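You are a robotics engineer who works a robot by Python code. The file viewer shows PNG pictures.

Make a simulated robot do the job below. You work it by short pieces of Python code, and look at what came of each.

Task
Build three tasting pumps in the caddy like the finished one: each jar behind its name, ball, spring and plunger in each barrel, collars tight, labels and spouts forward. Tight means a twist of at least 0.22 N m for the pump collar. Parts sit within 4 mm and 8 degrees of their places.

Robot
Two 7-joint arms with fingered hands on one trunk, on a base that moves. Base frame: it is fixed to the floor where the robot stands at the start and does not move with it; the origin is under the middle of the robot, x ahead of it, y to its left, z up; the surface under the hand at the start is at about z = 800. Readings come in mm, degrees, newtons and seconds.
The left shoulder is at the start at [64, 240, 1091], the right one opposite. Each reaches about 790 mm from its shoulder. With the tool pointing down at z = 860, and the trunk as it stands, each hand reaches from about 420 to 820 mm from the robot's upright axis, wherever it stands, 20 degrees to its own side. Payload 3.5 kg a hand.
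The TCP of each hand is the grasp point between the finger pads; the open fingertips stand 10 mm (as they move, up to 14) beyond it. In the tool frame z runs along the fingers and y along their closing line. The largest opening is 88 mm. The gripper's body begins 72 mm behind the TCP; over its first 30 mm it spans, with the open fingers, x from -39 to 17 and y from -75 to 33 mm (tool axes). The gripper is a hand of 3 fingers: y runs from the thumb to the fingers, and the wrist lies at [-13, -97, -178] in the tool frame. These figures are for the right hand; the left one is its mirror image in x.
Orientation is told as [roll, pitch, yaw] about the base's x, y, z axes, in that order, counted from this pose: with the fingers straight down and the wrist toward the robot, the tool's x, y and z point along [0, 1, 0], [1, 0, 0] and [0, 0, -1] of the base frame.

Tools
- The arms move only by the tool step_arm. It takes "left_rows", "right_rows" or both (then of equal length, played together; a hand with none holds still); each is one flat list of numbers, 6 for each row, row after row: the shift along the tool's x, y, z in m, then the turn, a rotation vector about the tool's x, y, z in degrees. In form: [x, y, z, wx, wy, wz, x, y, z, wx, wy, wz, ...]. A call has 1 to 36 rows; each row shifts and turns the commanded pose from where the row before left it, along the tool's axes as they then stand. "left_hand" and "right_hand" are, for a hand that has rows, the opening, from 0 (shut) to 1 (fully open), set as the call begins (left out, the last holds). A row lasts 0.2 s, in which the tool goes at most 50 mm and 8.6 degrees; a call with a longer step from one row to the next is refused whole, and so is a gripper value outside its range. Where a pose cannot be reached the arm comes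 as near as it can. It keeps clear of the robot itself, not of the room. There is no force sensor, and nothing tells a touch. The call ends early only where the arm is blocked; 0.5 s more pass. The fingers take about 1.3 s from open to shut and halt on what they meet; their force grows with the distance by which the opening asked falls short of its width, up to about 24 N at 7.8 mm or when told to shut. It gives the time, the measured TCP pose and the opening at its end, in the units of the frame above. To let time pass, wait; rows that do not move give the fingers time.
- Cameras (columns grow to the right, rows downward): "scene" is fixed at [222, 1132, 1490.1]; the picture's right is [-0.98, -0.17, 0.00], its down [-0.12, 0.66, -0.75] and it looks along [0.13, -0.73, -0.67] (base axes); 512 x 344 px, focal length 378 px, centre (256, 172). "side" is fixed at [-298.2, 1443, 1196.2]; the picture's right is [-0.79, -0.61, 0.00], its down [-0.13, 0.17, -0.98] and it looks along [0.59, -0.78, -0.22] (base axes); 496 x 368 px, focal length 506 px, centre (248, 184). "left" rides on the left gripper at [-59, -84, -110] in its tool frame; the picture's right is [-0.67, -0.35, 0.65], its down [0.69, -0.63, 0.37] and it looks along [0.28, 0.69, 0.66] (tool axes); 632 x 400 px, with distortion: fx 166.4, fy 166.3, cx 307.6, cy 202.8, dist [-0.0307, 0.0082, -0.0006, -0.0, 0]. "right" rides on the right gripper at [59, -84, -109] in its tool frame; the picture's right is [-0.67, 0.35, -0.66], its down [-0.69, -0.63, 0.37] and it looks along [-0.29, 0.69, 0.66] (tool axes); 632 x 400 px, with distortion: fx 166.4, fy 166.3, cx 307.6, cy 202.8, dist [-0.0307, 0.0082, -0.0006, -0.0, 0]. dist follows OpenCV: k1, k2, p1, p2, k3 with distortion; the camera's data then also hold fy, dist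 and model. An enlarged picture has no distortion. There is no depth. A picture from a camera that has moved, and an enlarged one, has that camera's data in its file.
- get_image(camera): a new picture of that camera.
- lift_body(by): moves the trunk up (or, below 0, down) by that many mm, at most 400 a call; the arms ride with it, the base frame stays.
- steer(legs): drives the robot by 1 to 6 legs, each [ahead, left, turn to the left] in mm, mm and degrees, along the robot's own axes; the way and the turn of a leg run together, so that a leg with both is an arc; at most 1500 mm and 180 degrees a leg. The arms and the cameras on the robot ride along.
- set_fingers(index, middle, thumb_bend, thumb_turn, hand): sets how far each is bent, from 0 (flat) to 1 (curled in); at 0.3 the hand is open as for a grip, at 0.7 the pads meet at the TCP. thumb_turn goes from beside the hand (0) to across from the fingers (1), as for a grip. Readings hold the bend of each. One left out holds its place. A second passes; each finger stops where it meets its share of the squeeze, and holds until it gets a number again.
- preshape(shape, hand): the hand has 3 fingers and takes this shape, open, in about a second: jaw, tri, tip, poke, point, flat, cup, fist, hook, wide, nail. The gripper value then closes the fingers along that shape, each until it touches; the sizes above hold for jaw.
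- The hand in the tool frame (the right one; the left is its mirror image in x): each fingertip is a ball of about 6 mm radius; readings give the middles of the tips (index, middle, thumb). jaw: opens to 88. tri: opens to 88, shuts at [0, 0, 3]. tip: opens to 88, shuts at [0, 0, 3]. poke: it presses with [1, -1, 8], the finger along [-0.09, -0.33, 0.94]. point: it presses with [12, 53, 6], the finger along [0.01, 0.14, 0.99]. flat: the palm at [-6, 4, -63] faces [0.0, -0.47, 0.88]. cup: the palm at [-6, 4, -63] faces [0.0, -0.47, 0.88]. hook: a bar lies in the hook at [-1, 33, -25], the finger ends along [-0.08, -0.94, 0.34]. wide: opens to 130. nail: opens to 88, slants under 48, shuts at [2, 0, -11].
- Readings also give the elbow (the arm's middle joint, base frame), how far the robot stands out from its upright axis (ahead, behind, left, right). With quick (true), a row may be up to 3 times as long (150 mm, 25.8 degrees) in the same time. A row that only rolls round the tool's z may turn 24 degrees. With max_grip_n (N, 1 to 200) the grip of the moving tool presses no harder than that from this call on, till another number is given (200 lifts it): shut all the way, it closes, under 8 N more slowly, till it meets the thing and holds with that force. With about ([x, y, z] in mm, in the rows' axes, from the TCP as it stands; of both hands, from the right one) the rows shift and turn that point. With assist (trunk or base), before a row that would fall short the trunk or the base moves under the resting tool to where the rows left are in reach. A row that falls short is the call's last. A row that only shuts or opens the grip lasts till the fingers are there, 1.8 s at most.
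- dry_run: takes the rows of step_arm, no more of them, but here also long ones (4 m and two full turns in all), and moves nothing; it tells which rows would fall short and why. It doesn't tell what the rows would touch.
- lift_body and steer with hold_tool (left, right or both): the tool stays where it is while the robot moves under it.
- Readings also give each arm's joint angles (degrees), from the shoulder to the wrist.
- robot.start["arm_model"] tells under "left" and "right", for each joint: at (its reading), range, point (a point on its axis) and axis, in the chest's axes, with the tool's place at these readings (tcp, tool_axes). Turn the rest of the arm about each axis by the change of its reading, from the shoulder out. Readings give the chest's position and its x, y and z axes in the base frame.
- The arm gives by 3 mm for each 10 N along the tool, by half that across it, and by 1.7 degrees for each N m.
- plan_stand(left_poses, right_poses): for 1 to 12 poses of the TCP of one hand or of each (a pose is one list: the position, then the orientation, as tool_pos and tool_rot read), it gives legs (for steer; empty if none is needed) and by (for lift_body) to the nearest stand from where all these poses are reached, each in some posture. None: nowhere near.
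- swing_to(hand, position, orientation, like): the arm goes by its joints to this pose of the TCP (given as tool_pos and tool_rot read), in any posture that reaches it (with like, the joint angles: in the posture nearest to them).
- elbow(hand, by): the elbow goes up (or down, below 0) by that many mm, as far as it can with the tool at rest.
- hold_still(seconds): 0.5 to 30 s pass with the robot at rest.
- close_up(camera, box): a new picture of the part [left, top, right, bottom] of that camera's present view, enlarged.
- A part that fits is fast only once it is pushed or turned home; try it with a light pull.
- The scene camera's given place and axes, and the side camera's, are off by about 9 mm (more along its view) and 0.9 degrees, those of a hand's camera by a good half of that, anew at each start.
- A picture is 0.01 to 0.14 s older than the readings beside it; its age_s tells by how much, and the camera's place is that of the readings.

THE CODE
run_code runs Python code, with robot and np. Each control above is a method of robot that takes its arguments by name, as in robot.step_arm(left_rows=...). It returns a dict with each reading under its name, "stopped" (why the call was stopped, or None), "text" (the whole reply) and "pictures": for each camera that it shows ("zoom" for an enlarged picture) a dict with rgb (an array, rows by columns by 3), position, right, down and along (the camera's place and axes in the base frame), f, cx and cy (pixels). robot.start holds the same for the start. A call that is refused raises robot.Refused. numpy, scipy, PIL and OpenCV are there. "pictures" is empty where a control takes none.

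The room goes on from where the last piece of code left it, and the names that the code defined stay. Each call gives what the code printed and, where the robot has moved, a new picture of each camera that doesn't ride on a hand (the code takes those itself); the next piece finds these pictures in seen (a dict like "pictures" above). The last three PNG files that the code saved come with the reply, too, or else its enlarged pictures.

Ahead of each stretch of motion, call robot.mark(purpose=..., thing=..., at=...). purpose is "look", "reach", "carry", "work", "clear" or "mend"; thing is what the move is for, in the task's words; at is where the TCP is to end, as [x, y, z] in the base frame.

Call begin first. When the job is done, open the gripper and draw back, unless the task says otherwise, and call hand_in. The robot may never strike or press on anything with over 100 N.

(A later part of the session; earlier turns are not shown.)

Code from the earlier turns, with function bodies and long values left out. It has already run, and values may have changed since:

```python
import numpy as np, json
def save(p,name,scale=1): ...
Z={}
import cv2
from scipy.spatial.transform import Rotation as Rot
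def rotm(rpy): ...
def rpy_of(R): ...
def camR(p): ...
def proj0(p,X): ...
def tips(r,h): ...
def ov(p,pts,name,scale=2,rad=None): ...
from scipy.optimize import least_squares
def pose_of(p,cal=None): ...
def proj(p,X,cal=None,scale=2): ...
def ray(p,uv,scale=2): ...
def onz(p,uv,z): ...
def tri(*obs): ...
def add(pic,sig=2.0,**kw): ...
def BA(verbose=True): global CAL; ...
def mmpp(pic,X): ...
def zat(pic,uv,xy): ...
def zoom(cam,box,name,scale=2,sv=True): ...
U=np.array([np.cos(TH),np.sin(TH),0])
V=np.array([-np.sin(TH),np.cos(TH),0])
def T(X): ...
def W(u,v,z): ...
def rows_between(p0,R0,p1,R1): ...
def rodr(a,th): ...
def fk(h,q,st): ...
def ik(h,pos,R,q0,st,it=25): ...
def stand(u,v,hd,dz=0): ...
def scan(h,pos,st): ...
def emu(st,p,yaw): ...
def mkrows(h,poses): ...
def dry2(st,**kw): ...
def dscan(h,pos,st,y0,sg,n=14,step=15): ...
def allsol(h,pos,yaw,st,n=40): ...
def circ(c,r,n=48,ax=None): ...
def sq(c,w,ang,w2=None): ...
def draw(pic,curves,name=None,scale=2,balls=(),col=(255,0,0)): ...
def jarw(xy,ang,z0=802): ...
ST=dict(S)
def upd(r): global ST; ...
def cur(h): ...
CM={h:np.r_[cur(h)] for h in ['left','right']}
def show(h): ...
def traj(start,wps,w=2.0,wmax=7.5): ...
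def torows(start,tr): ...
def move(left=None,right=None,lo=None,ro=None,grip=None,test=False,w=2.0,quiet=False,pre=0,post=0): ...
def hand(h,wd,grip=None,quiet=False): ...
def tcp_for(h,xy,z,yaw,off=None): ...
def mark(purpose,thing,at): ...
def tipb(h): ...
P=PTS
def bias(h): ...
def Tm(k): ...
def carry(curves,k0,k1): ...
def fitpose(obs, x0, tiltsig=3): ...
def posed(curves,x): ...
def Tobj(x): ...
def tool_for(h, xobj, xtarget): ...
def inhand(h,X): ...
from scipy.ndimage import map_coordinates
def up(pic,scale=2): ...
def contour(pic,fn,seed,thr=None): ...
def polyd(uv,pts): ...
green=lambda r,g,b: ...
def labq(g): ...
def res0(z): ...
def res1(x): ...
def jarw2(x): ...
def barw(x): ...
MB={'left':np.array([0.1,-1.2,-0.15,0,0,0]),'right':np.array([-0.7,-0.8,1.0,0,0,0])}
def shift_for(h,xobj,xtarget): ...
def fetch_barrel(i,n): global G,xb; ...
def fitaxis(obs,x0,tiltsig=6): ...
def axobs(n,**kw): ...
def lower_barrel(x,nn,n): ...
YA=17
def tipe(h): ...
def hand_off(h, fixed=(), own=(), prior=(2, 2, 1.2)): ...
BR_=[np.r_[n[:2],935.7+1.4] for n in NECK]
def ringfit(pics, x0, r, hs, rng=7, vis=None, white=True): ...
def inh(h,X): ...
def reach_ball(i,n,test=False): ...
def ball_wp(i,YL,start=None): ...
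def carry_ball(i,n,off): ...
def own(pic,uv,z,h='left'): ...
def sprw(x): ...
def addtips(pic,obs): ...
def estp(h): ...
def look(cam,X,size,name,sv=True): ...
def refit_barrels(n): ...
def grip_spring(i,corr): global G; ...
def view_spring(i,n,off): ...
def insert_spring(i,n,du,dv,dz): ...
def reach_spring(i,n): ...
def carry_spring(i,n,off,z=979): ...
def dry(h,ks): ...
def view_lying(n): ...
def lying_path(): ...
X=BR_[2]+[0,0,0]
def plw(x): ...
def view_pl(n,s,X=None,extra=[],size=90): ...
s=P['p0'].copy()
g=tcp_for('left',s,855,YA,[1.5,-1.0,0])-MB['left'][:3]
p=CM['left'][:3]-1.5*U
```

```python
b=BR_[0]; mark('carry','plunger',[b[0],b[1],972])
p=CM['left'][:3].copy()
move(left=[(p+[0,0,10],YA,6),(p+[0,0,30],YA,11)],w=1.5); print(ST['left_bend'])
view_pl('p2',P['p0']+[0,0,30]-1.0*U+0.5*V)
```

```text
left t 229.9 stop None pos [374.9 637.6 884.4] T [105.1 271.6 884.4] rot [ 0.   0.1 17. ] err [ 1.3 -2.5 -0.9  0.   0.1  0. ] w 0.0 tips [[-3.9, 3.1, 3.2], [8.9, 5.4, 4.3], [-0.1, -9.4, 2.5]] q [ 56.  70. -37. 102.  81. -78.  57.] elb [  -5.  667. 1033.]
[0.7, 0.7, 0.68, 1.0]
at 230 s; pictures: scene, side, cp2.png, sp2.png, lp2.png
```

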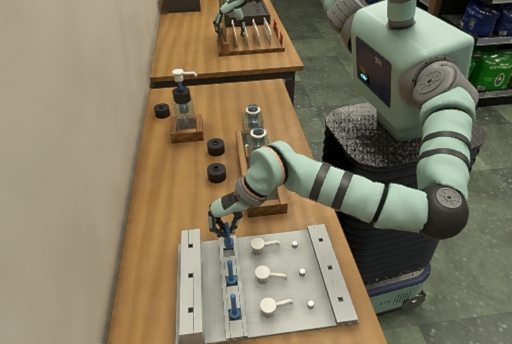

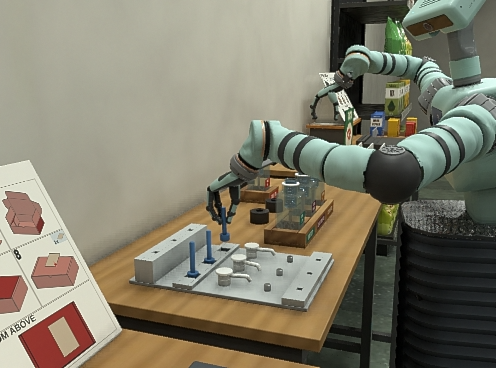

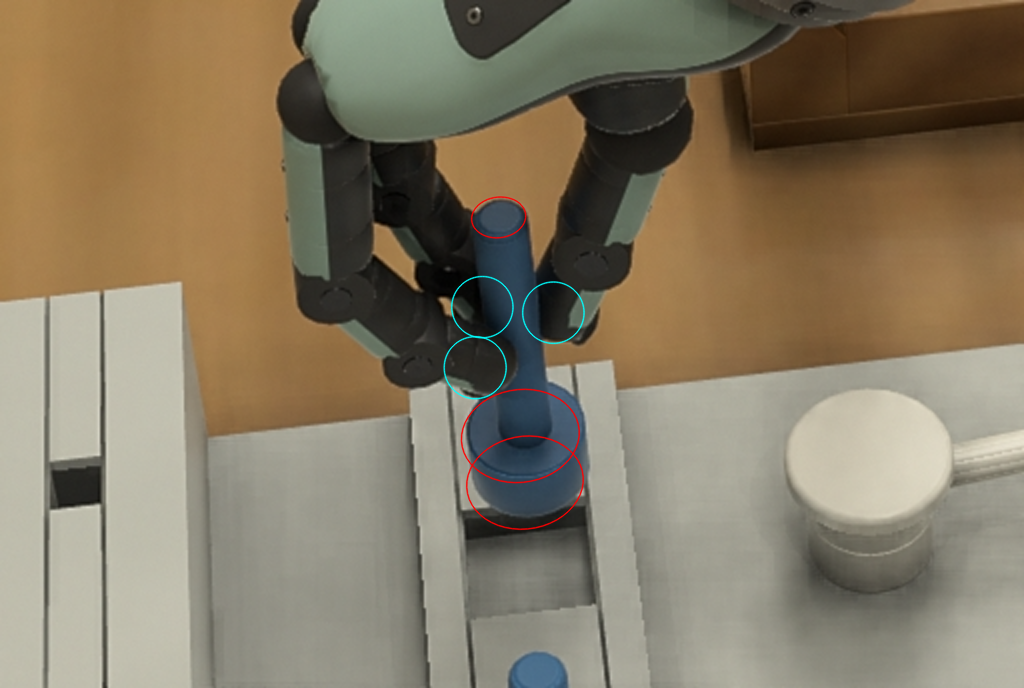

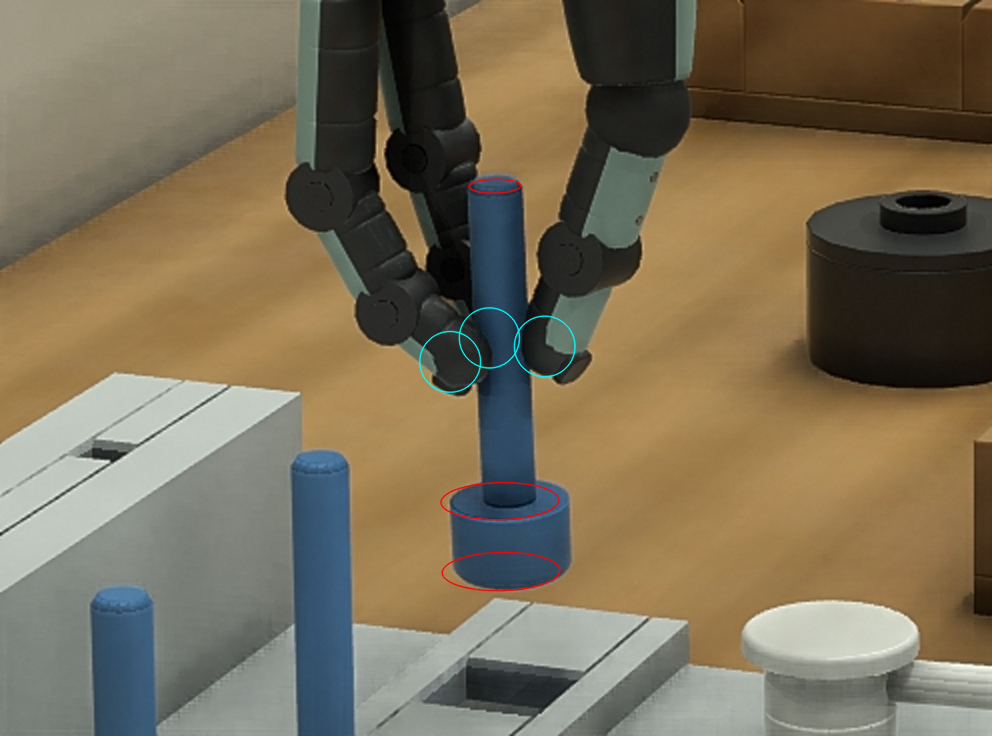

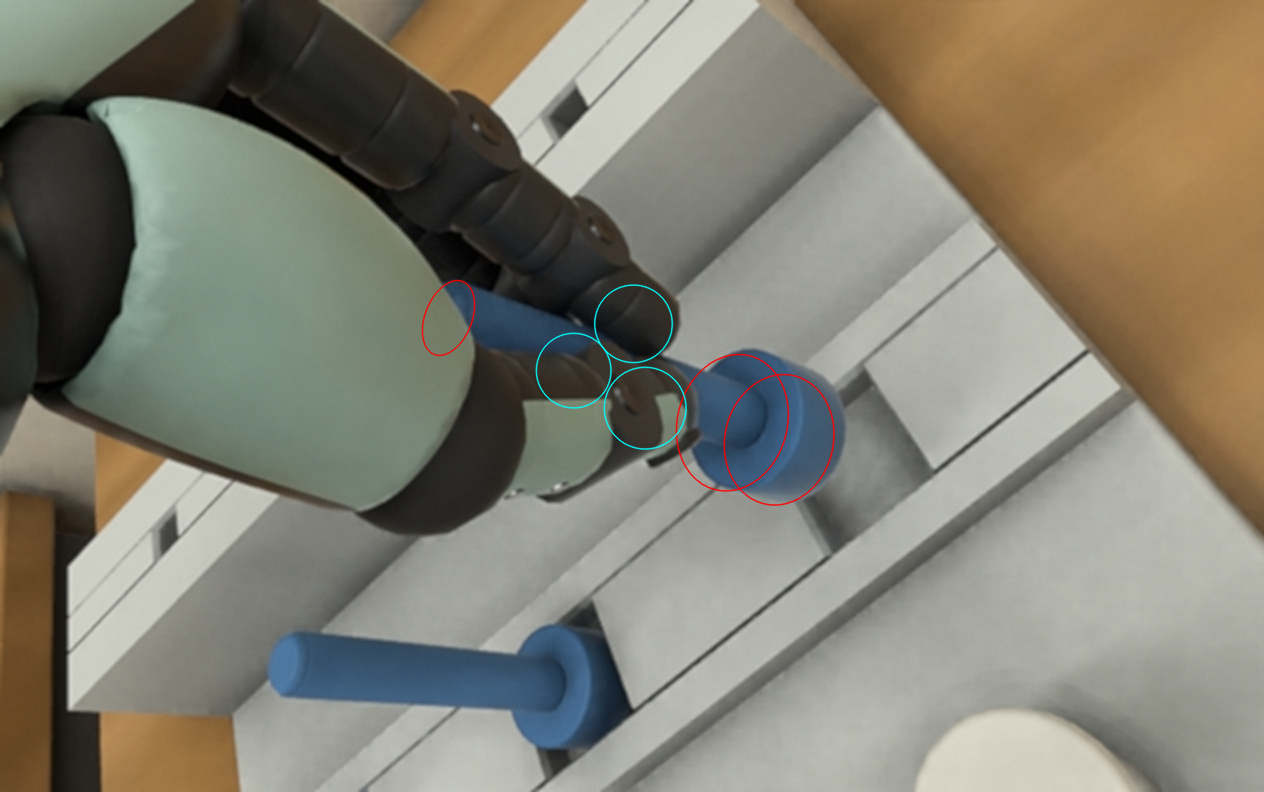

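```python
def carry_pl(i,n,off,z=999):
    p=CM['left'][:3].copy(); b=BR_[i].copy()
    g=tcp_for('left',b,z,YA,[off[0],off[1],0])-MB['left'][:3]
    t=T(p); hi=1016
    wp=[(p+[0,0,25],YA,16)]
    if t[1]>300: wp+=[(W(t[0]-20,t[1]-25,955),YA,30)]
    wp+=[(W(70,245,975),YA,34),(W(25,175,hi),YA,36)]
    if i<2: wp+=[(g+[0,0,hi-z]+30*V,YA,40)]
    wp+=[(g+[0,0,10],YA,18),(g,YA,7)]
    move(left=wp,post=1)
    X=b+[0,0,45]
    look('scene',X,100,'c'+n); look('side',X,100,'s'+n); look('left',X-[0,0,15],110,'l'+n)
carry_pl(0,'p3',[0.8,-2.0])
```

```text
left t 234.8 stop None pos [385.4 236.4 998.7] T [  -1.1 -115.4  998.7] rot [ 0.   0.2 17. ] err [-0.9 -2.2 -0.6  0.   0.2  0. ] w 0.0 tips [[-6.2, 2.3, 2.7], [9.4, 3.8, 4.3], [0.5, -8.6, 1.7]] q [ 109.   30.  -68.  112.  106. -120.  137.] elb [ 218.  497. 1161.]
at 235 s; pictures: scene, side, cp3.png, sp3.png, lp3.png
```

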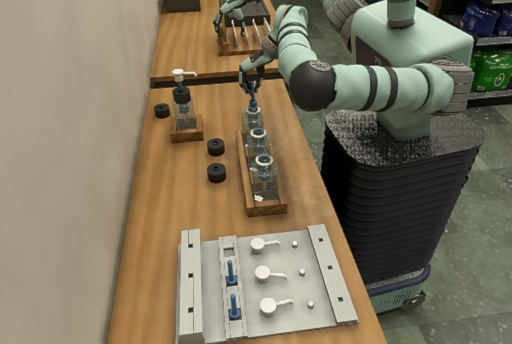

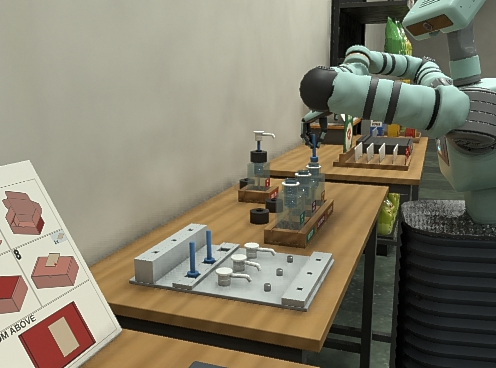

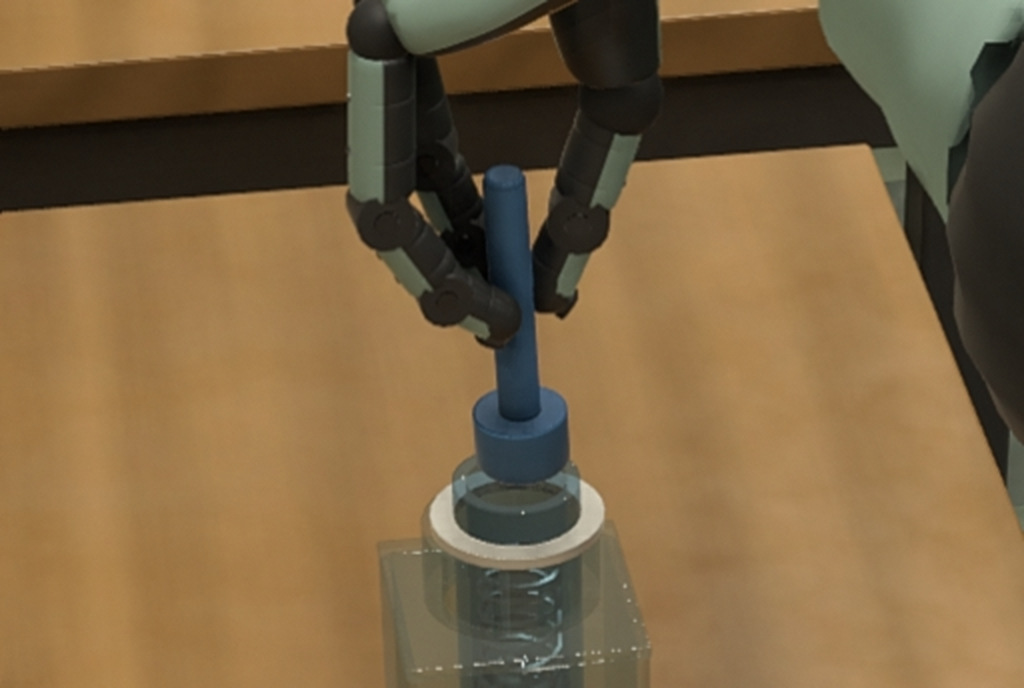

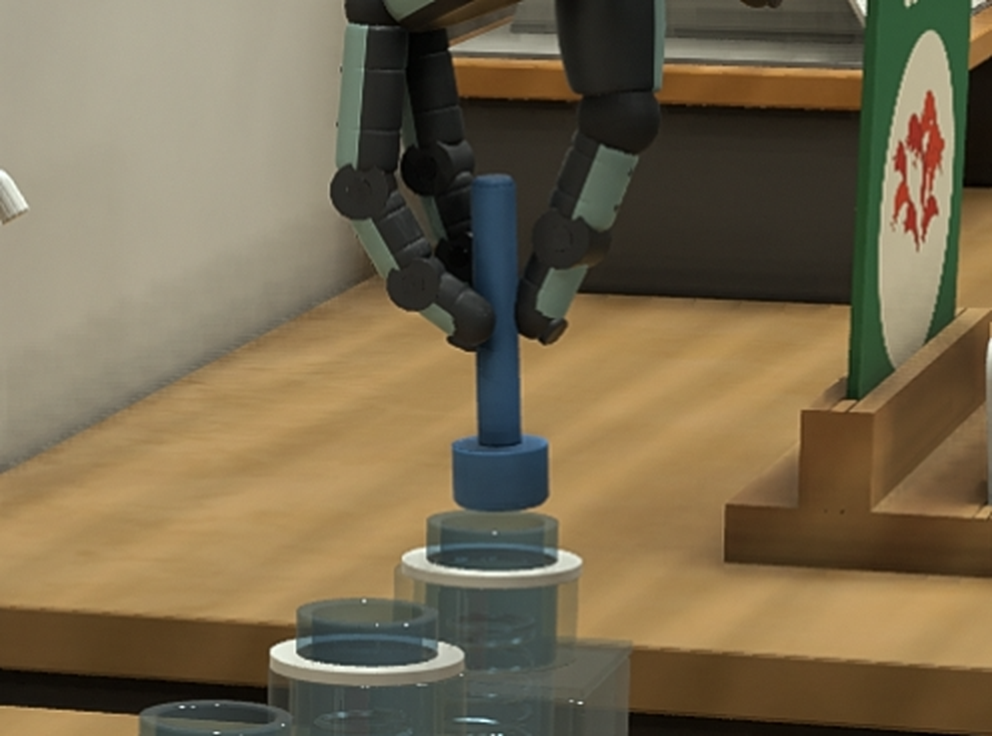

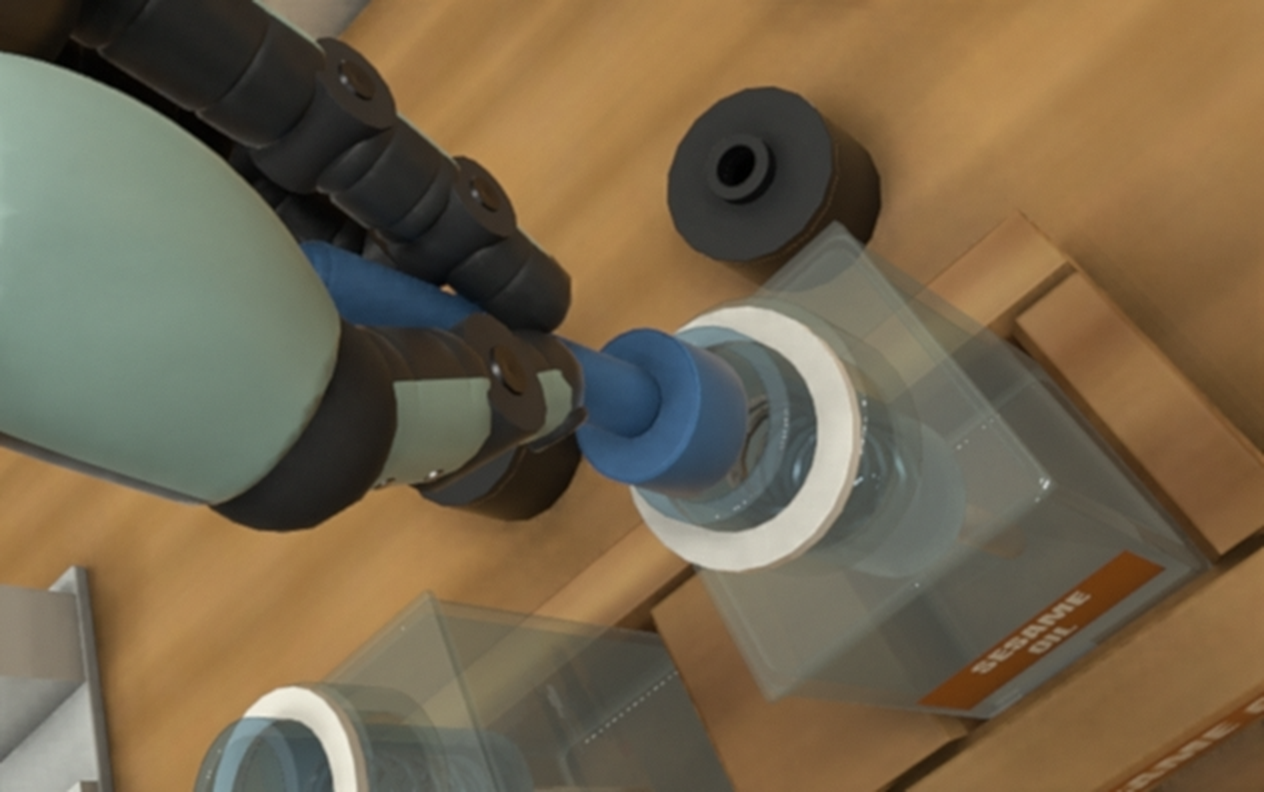

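```python
def silh(p,x,r,z0,z1,n=40):
    # model points on the outline of a cylinder and their outward normals in the picture
    t,R=pose_of(Z[p]); Ro=Rot.from_euler('ZYX',[x[5],x[4],x[3]],degrees=True).as_matrix(); c=Ro.T@(t-x[:3])
    a0=np.arctan2(c[1],c[0]); da=np.arccos(min(1,r/np.hypot(c[0],c[1])))
    pts=[]
    for sg in(1,-1):
        for z in np.linspace(z0,z1,max(4,int(abs(z1-z0)/1.5)))[1:-1]: pts.append(([r*np.cos(a0+sg*da),r*np.sin(a0+sg*da),z],[0,0,1.]))
    hi,lo=max(z0,z1),min(z0,z1); m=max(6,int(r*1.5))
    for z,far in((hi,c[2]>hi),(lo,c[2]<lo)):
        A=np.linspace(a0+da,a0+2*np.pi-da,m+2)[1:-1] if far else np.linspace(a0-da,a0+da,m+2)[1:-1]
        for a in A: pts.append(([r*np.cos(a),r*np.sin(a),z],[-np.sin(a),np.cos(a),0]))
    M=np.array([q[0] for q in pts]); D=np.array([q[1] for q in pts])
    uv=proj(Z[p],posed([M],x)[0]); tg=proj(Z[p],posed([M+0.1*D],x)[0])-uv; nn=np.c_[tg[:,1],-tg[:,0]]; nn/=np.linalg.norm(nn,axis=1)[:,None]
    cc=proj(Z[p],posed([np.array([[0,0,(z0+z1)/2]])],x)[0])[0]; nn*=np.sign(((uv-cc)*nn).sum(1))[:,None]
    return M,uv,nn
def cylfit(pics,x0,parts,feat,rng=12,thr=3,tiltsig=5,psig=(5,5,5),wts=None,show_=True):
    x=np.r_[np.array(x0,float),0,0,0][:6]; x00=x.copy()
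    ims={p:cv2.GaussianBlur(feat(up(p).astype(np.float32)),(0,0),1.0) for p in pics}
    for it in range(4):
        E=[]
        for p in pics:
            S_=[silh(p,x,*q) for q in parts]; H=[cv2.convexHull(s[1].astype(np.float32)) for s in S_]
            for j,(M,uv,nn) in enumerate(S_):
                for m,u,n in zip(M,uv,nn):
                    if any(cv2.pointPolygonTest(H[k],(float(u[0]),float(u[1])),True)>-3 for k in range(len(H)) if k!=j): continue
                    s=np.arange(-rng,rng+.01,.5); q=u+s[:,None]*n-0.5
                    gr=-np.gradient(map_coordinates(ims[p],[q[:,1],q[:,0]],order=1,mode='nearest')); k=gr.argmax()
                    if gr[k]>thr*0.5 and 0<k<len(s)-1: E.append((p,m,n,u+s[k]*n))
        G_={p:[np.array([e[i] for e in E if e[0]==p]) for i in(1,2,3)] for p in pics if any(e[0]==p for e in E)}
        def res(z):
            xx=np.r_[z[:5],0]
            return np.r_[np.concatenate([(((proj(Z[p],posed([M],xx)[0])-Q)*N).sum(1)+z[5+pics.index(p)])*(0.35 if p[0] in 'lr' else 1) for p,(M,N,Q) in G_.items()]),(z[:3]-x00[:3])/np.array(psig),z[3:5]/tiltsig,z[5:]/1.0]
        s=least_squares(res,np.r_[x[:5],np.zeros(len(pics))],loss='cauchy'); x=np.r_[s.x[:5],0]; rng=max(4,rng*0.65)
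    print('fit',T(x[:3]),x[3:5].round(1),'n',{p:len(g[0]) for p,g in G_.items()},'med',np.median(np.abs(s.fun)).round(2),'dil',s.x[5:].round(1))
    if show_:
        for p in pics: draw(p,posed([circ([0,0,z],q[0]) for q in parts for z in q[1:]],x))
    return x
def axp(x,h): return posed([np.array([[0,0,h]],float)],x)[0][0]
blue=lambda im:(im[...,2]-im[...,0])
PL=[(4.7,-0.5,-60.5),(10.75,-60.5,-73.5)]
k=estp('left'); x0=np.r_[k[:3]+rotm(k[3:])@[2,0,-28.0],0,1.5,0]
x=cylfit(['cp3','sp3','lp3'],x0,PL,blue)
xb,m,e=ringfit(['cp3','sp3'],BR_[0],20.8,[-1.4,1.4],rng=8); print(T(axp(x,-74)),T(xb),m,e,T(BR_[0]))
```

```text
fit [   0.1 -112.7 1026.5] [-2.4  1.8] n {'cp3': 85, 'sp3': 107, 'lp3': 10} med 0.47 dil [ 0.2  0.7 -0.1]
[  -3.  -115.   952.6] [  -1.3 -113.5  938. ] 91 0.51 [  -1.2 -113.6  938. ]
at 235 s; pictures: cp3.png, sp3.png, lp3.png
```

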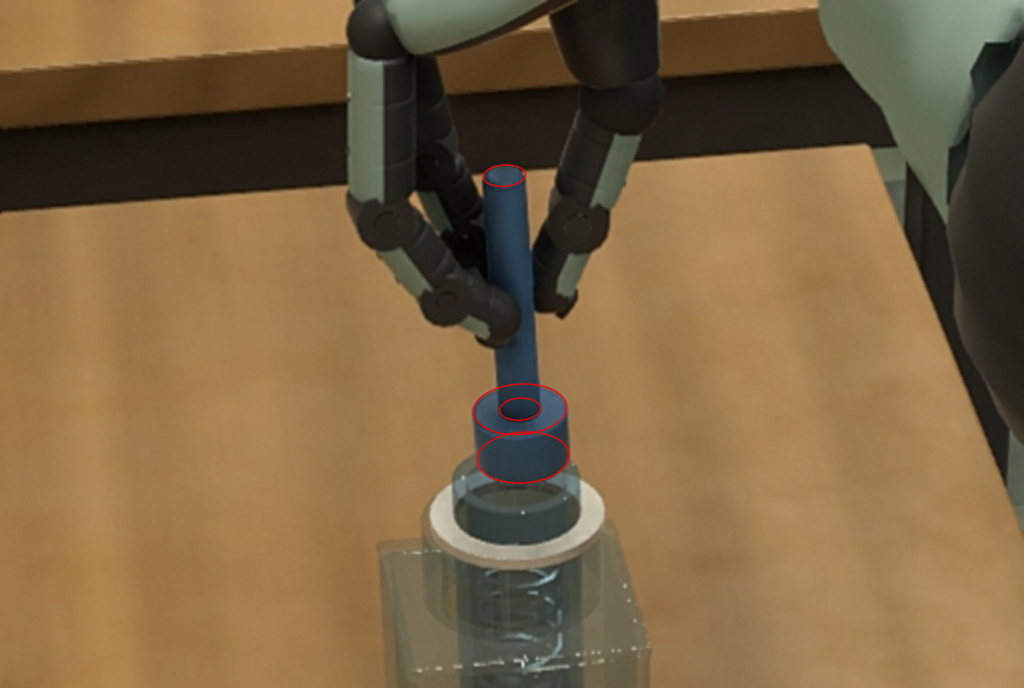

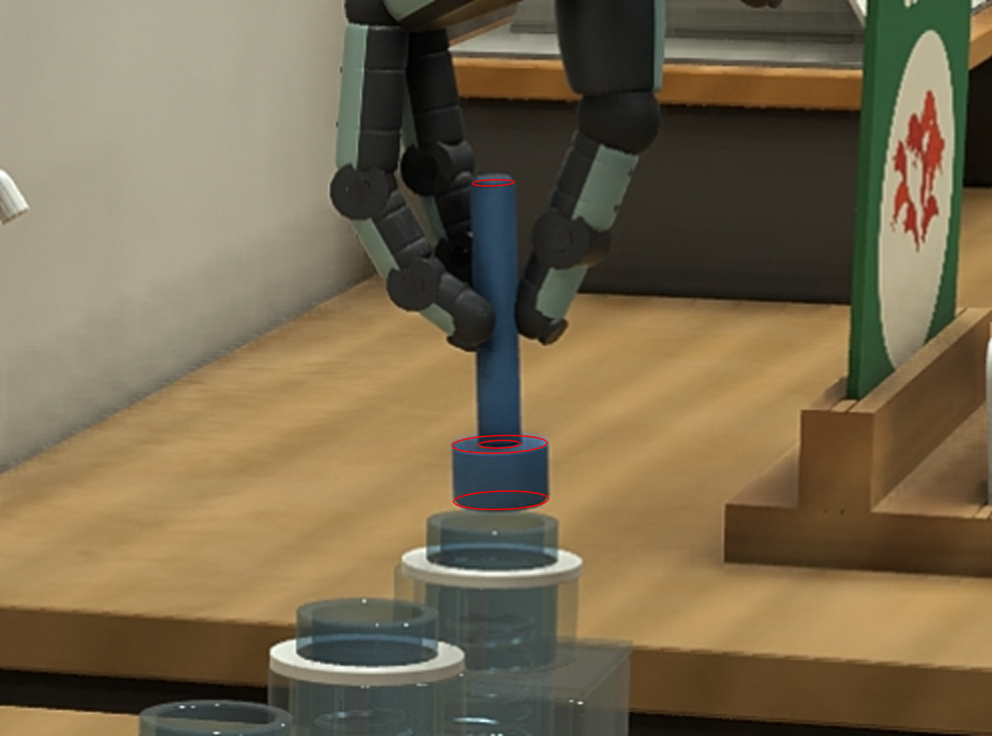

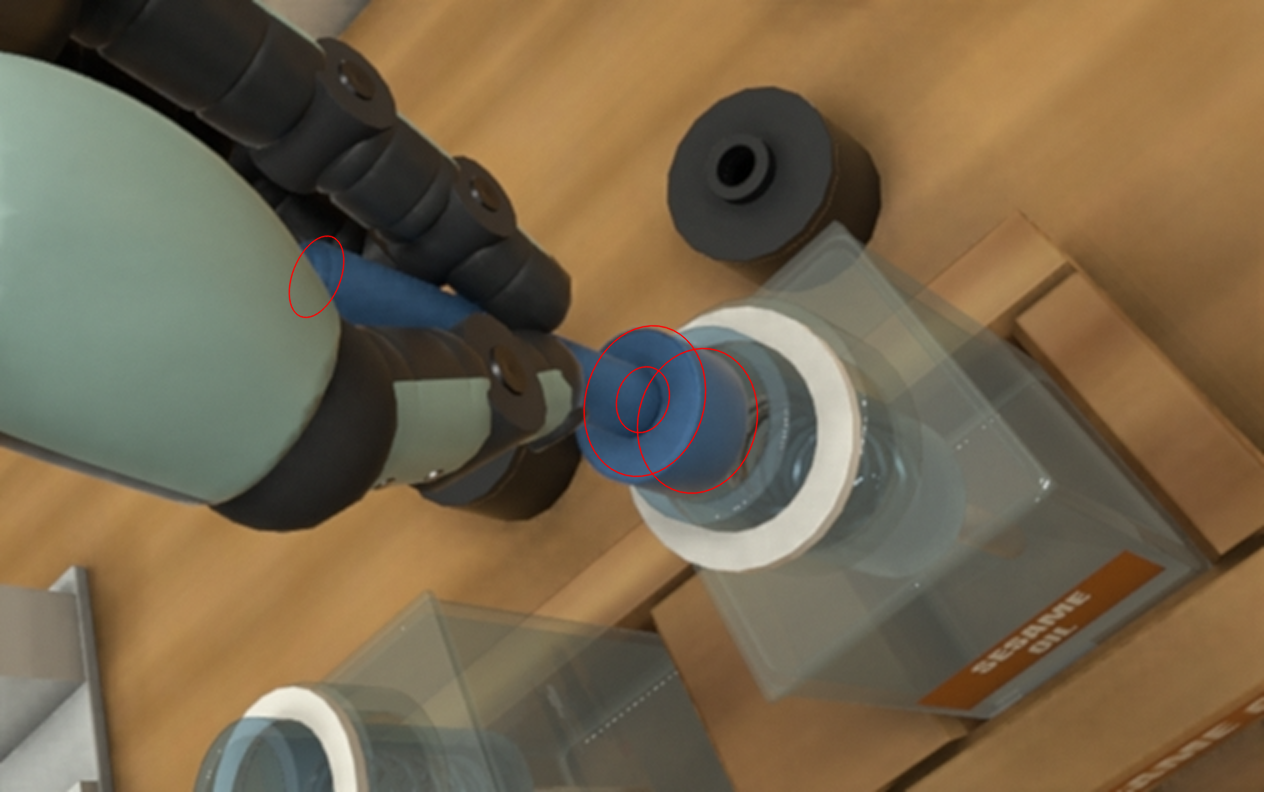

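```python
def insert_pl(i,n,x,xb,dv=0):
    xo=x.copy(); xo[:3]+=dv*V
    k1=shift_for('left',xo,np.r_[xb[:2],950.8+74,0,0,0]); k2=k1.copy(); k2[2]-=24
    print((k1-CM['left']).round(1))
    move(left=[(k1[:3],k1[3:],2.5,2),(k1[:3]-[0,0,7],k1[3:],3.5),(k2[:3],k2[3:],6)],w=1.2)
    X=xb+[0,0,25]
    look('scene',X,100,'c'+n); look('side',X,100,'s'+n); look('left',X,110,'l'+n)
BR_[0]=xb
insert_pl(0,'p4',x,xb,0.3)
```

```text
[-0.2 -0.3 -1.7  1.8 -2.4 -0.1]
left t 236.8 stop None pos [385.4 237.1 972.6] T [  -0.9 -114.8  972.6] rot [ 1.7 -2.2 17. ] err [-0.7 -1.3 -1.  -0.1  0.2  0.1] w 0.0 tips [[-4.4, 1.8, 3.1], [10.1, 5.0, 5.1], [0.5, -8.6, 1.7]] q [ 107.   28.  -71.  113.  101. -122.  139.] elb [ 222.  496. 1144.]
at 237 s; pictures: scene, side, cp4.png, sp4.png, lp4.png
```

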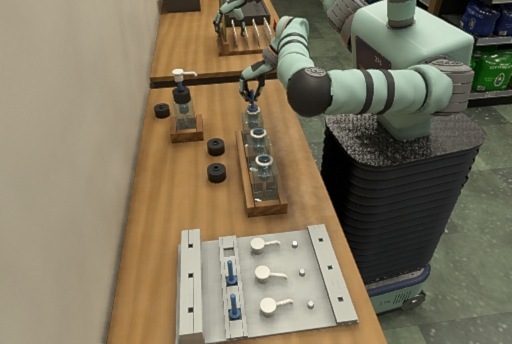

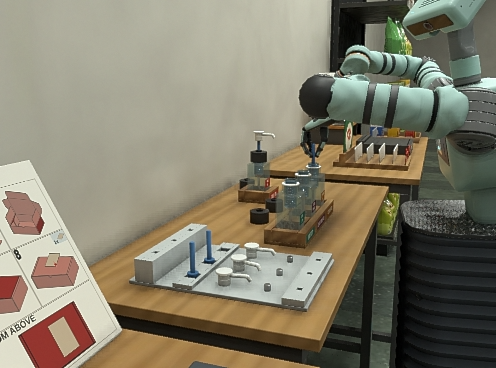

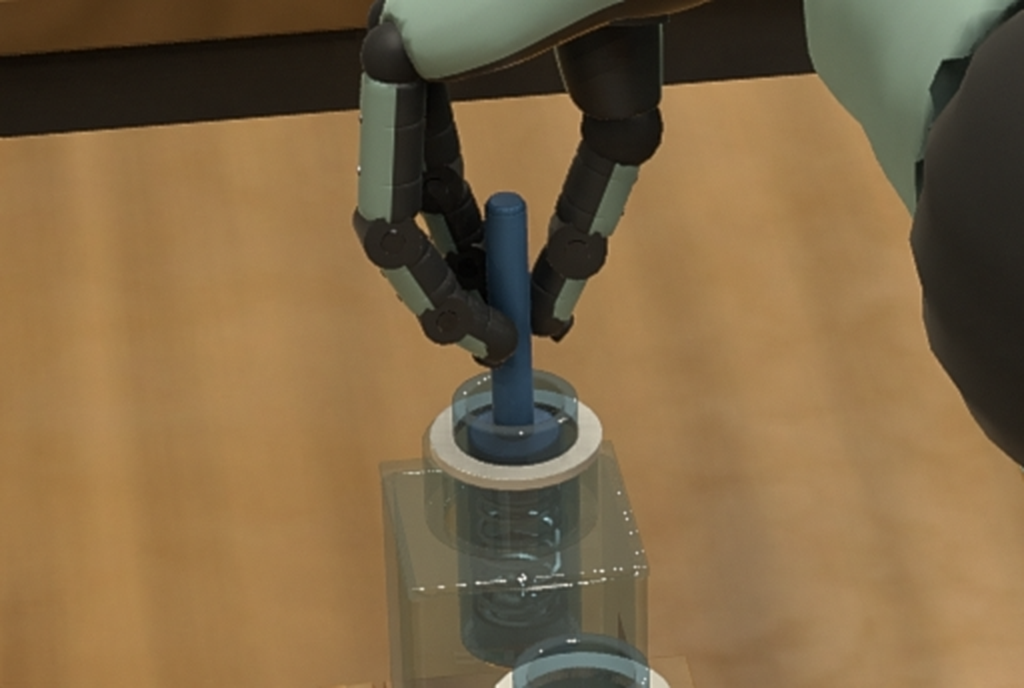

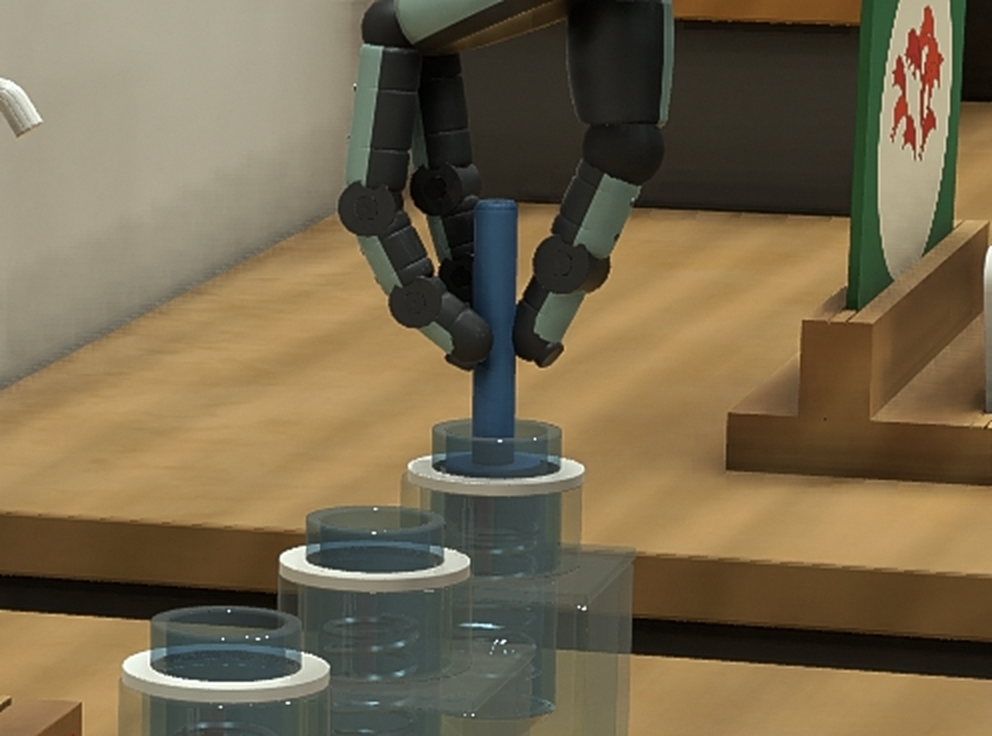

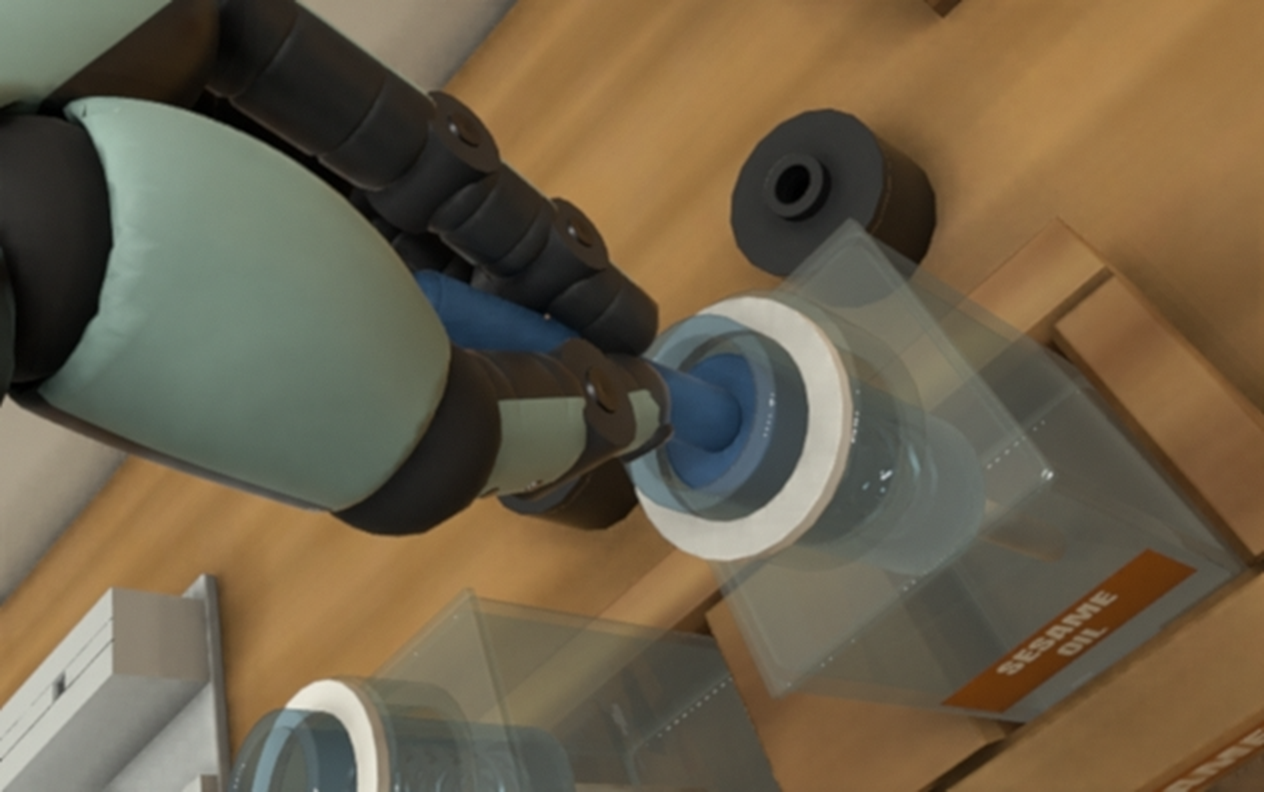

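```python
def reach_pl(j,n):
    mark('clear','plunger',CM['left'][:3]+[0,0,48]); hand('left',24,quiet=True)
    s=P['p%d'%j].copy(); g=tcp_for('left',s,855,YA,[1.6,-0.3,0])-MB['left'][:3]; mark('reach','plunger',g)
    p=CM['left'][:3].copy()
    move(left=[(p+[0,0,30],YA,15),(p+[0,0,46]+20*V,YA,22),(W(30,170,1015),YA,42),(g+[0,0,105]-40*V-12*U,YA,40),(g+[0,0,48],YA,28),(g,YA,13)],post=1)
    view_pl(n,s); print(inh('left',s).round(1))
reach_pl(1,'p5')
look('side',W(0,-60,960),130,'sp5b')
```

```text
left t 243.7 stop None pos [353.3 712.2 854.3] T [106.1 349.2 854.3] rot [-0.2 -0.1 16.9] err [ 0.8 -0.2 -1.  -0.2 -0.1 -0.1] w 23.5 tips [[-5.6, 17.6, 3.5], [9.0, 18.4, 4.1], [-0.4, -18.8, 2.2]] q [ 48.  72. -32.  92.  84. -69.  40.] elb [ -31.  672. 1022.]
[  0.9  -0.9 -28.4]
at 244 s; pictures: scene, side, sp5.png, lp5.png, sp5b.png
```

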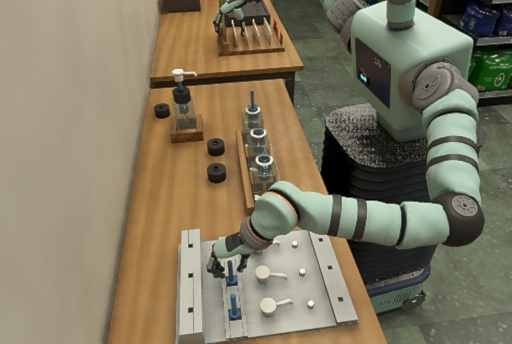

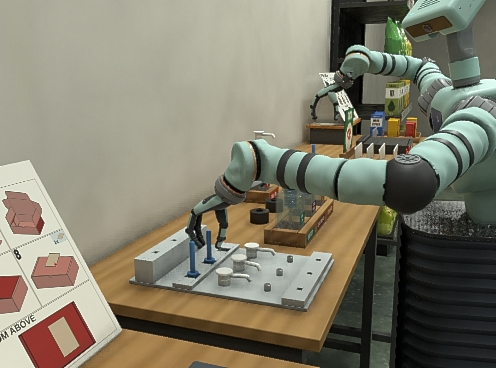

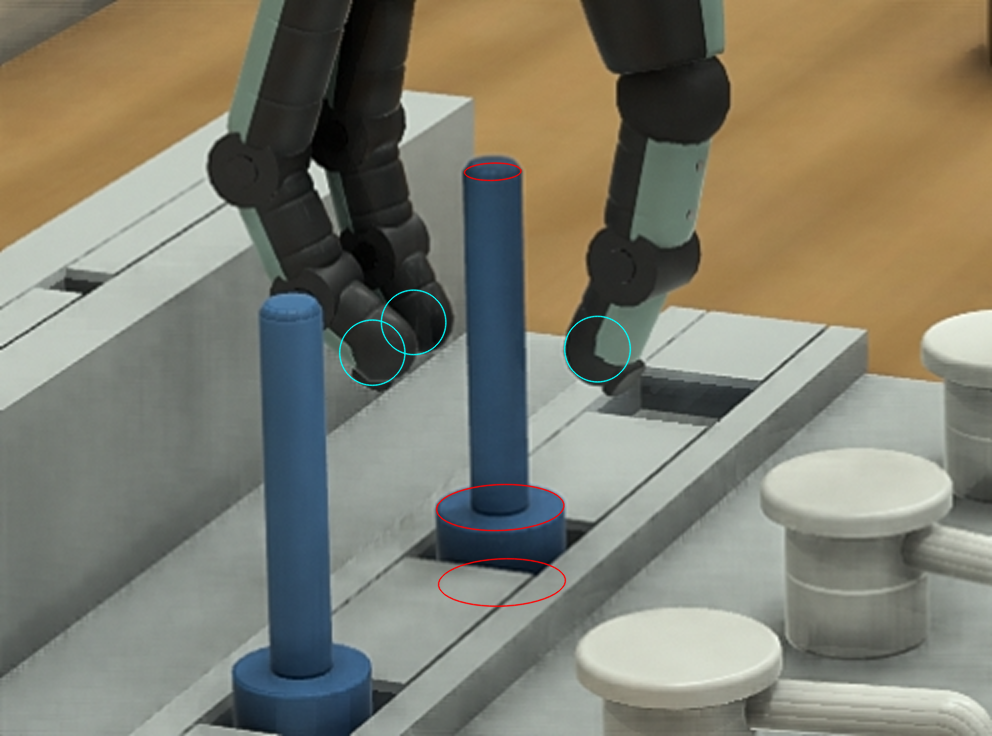

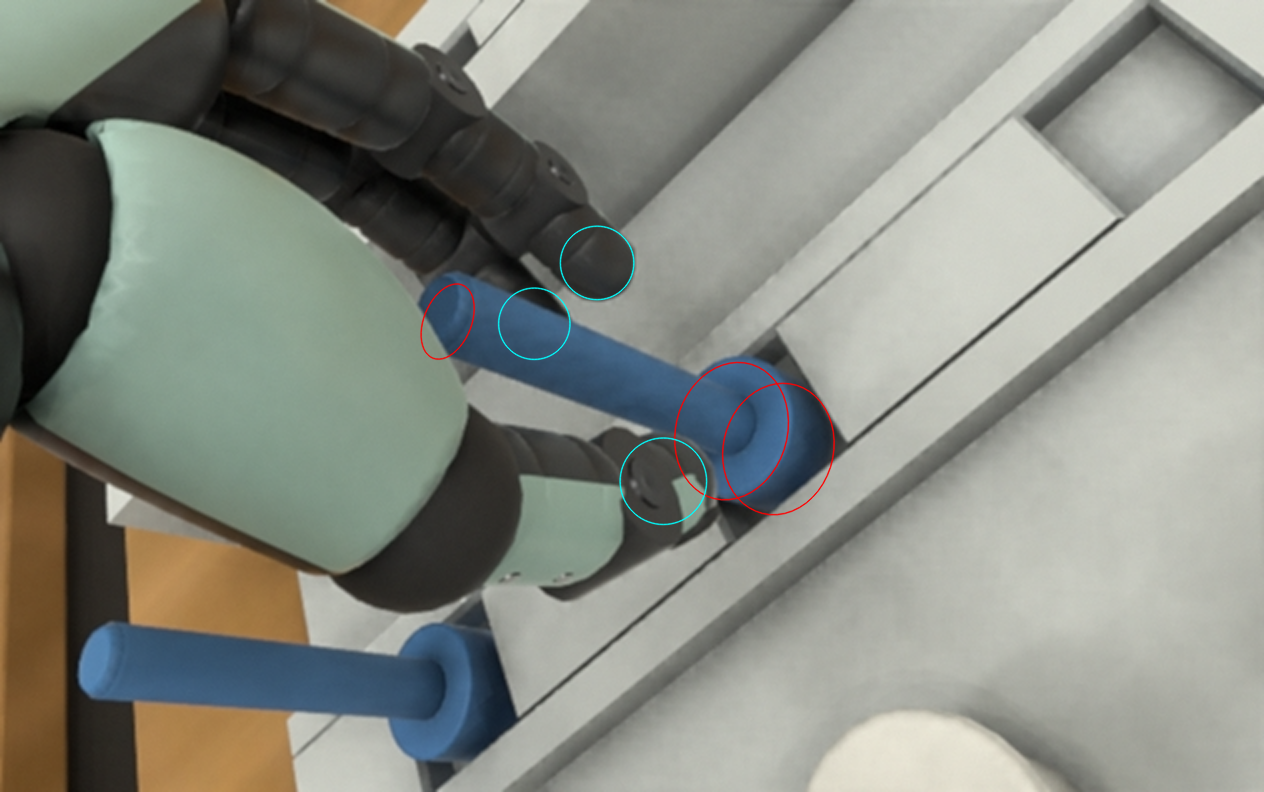

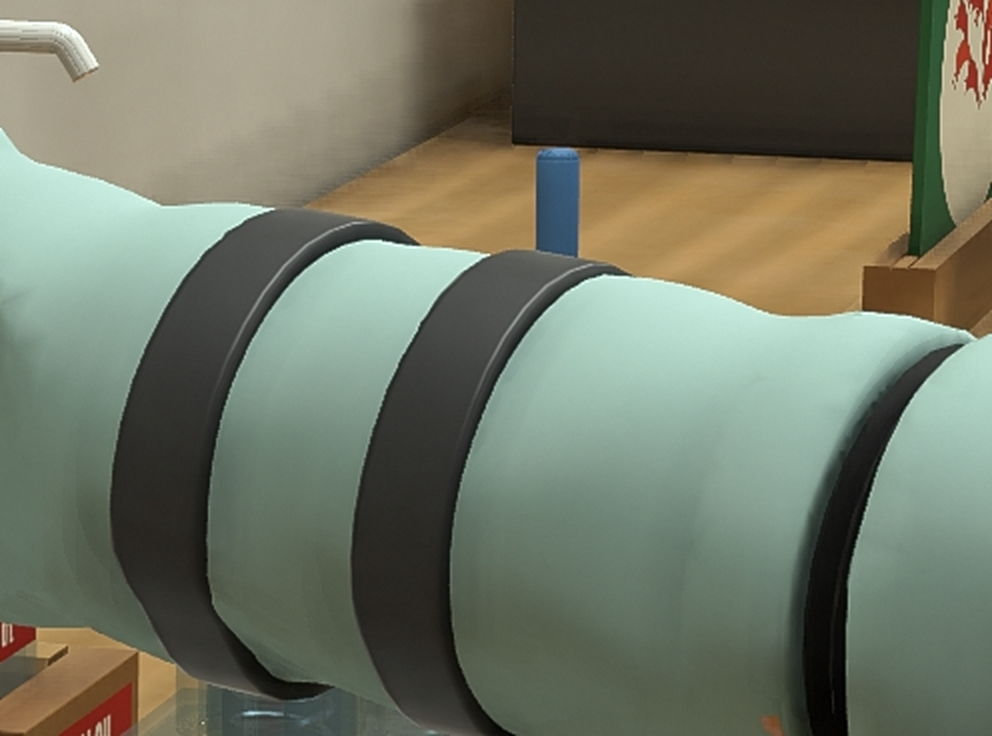

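```python
hand('left',1.5,grip=7); print(ST['left_bend'])
view_pl('p6',P['p1'])
```

```text
left t 245.0 stop None pos [353.3 712.3 854.4] T [106.1 349.3 854.4] rot [-0.2 -0.1 16.9] err [ 0.8 -0.1 -0.9 -0.2 -0.1 -0.1] w 2.8 tips [[-6.0, 4.0, 2.7], [10.6, 4.9, 2.6], [0.3, -9.8, 2.7]] q [ 48.  72. -32.  92.  84. -68.  40.] elb [ -31.  672. 1022.]
[0.7, 0.7, 0.67, 1.0]
at 245 s; pictures: scene, side, cp6.png, sp6.png, lp6.png
```

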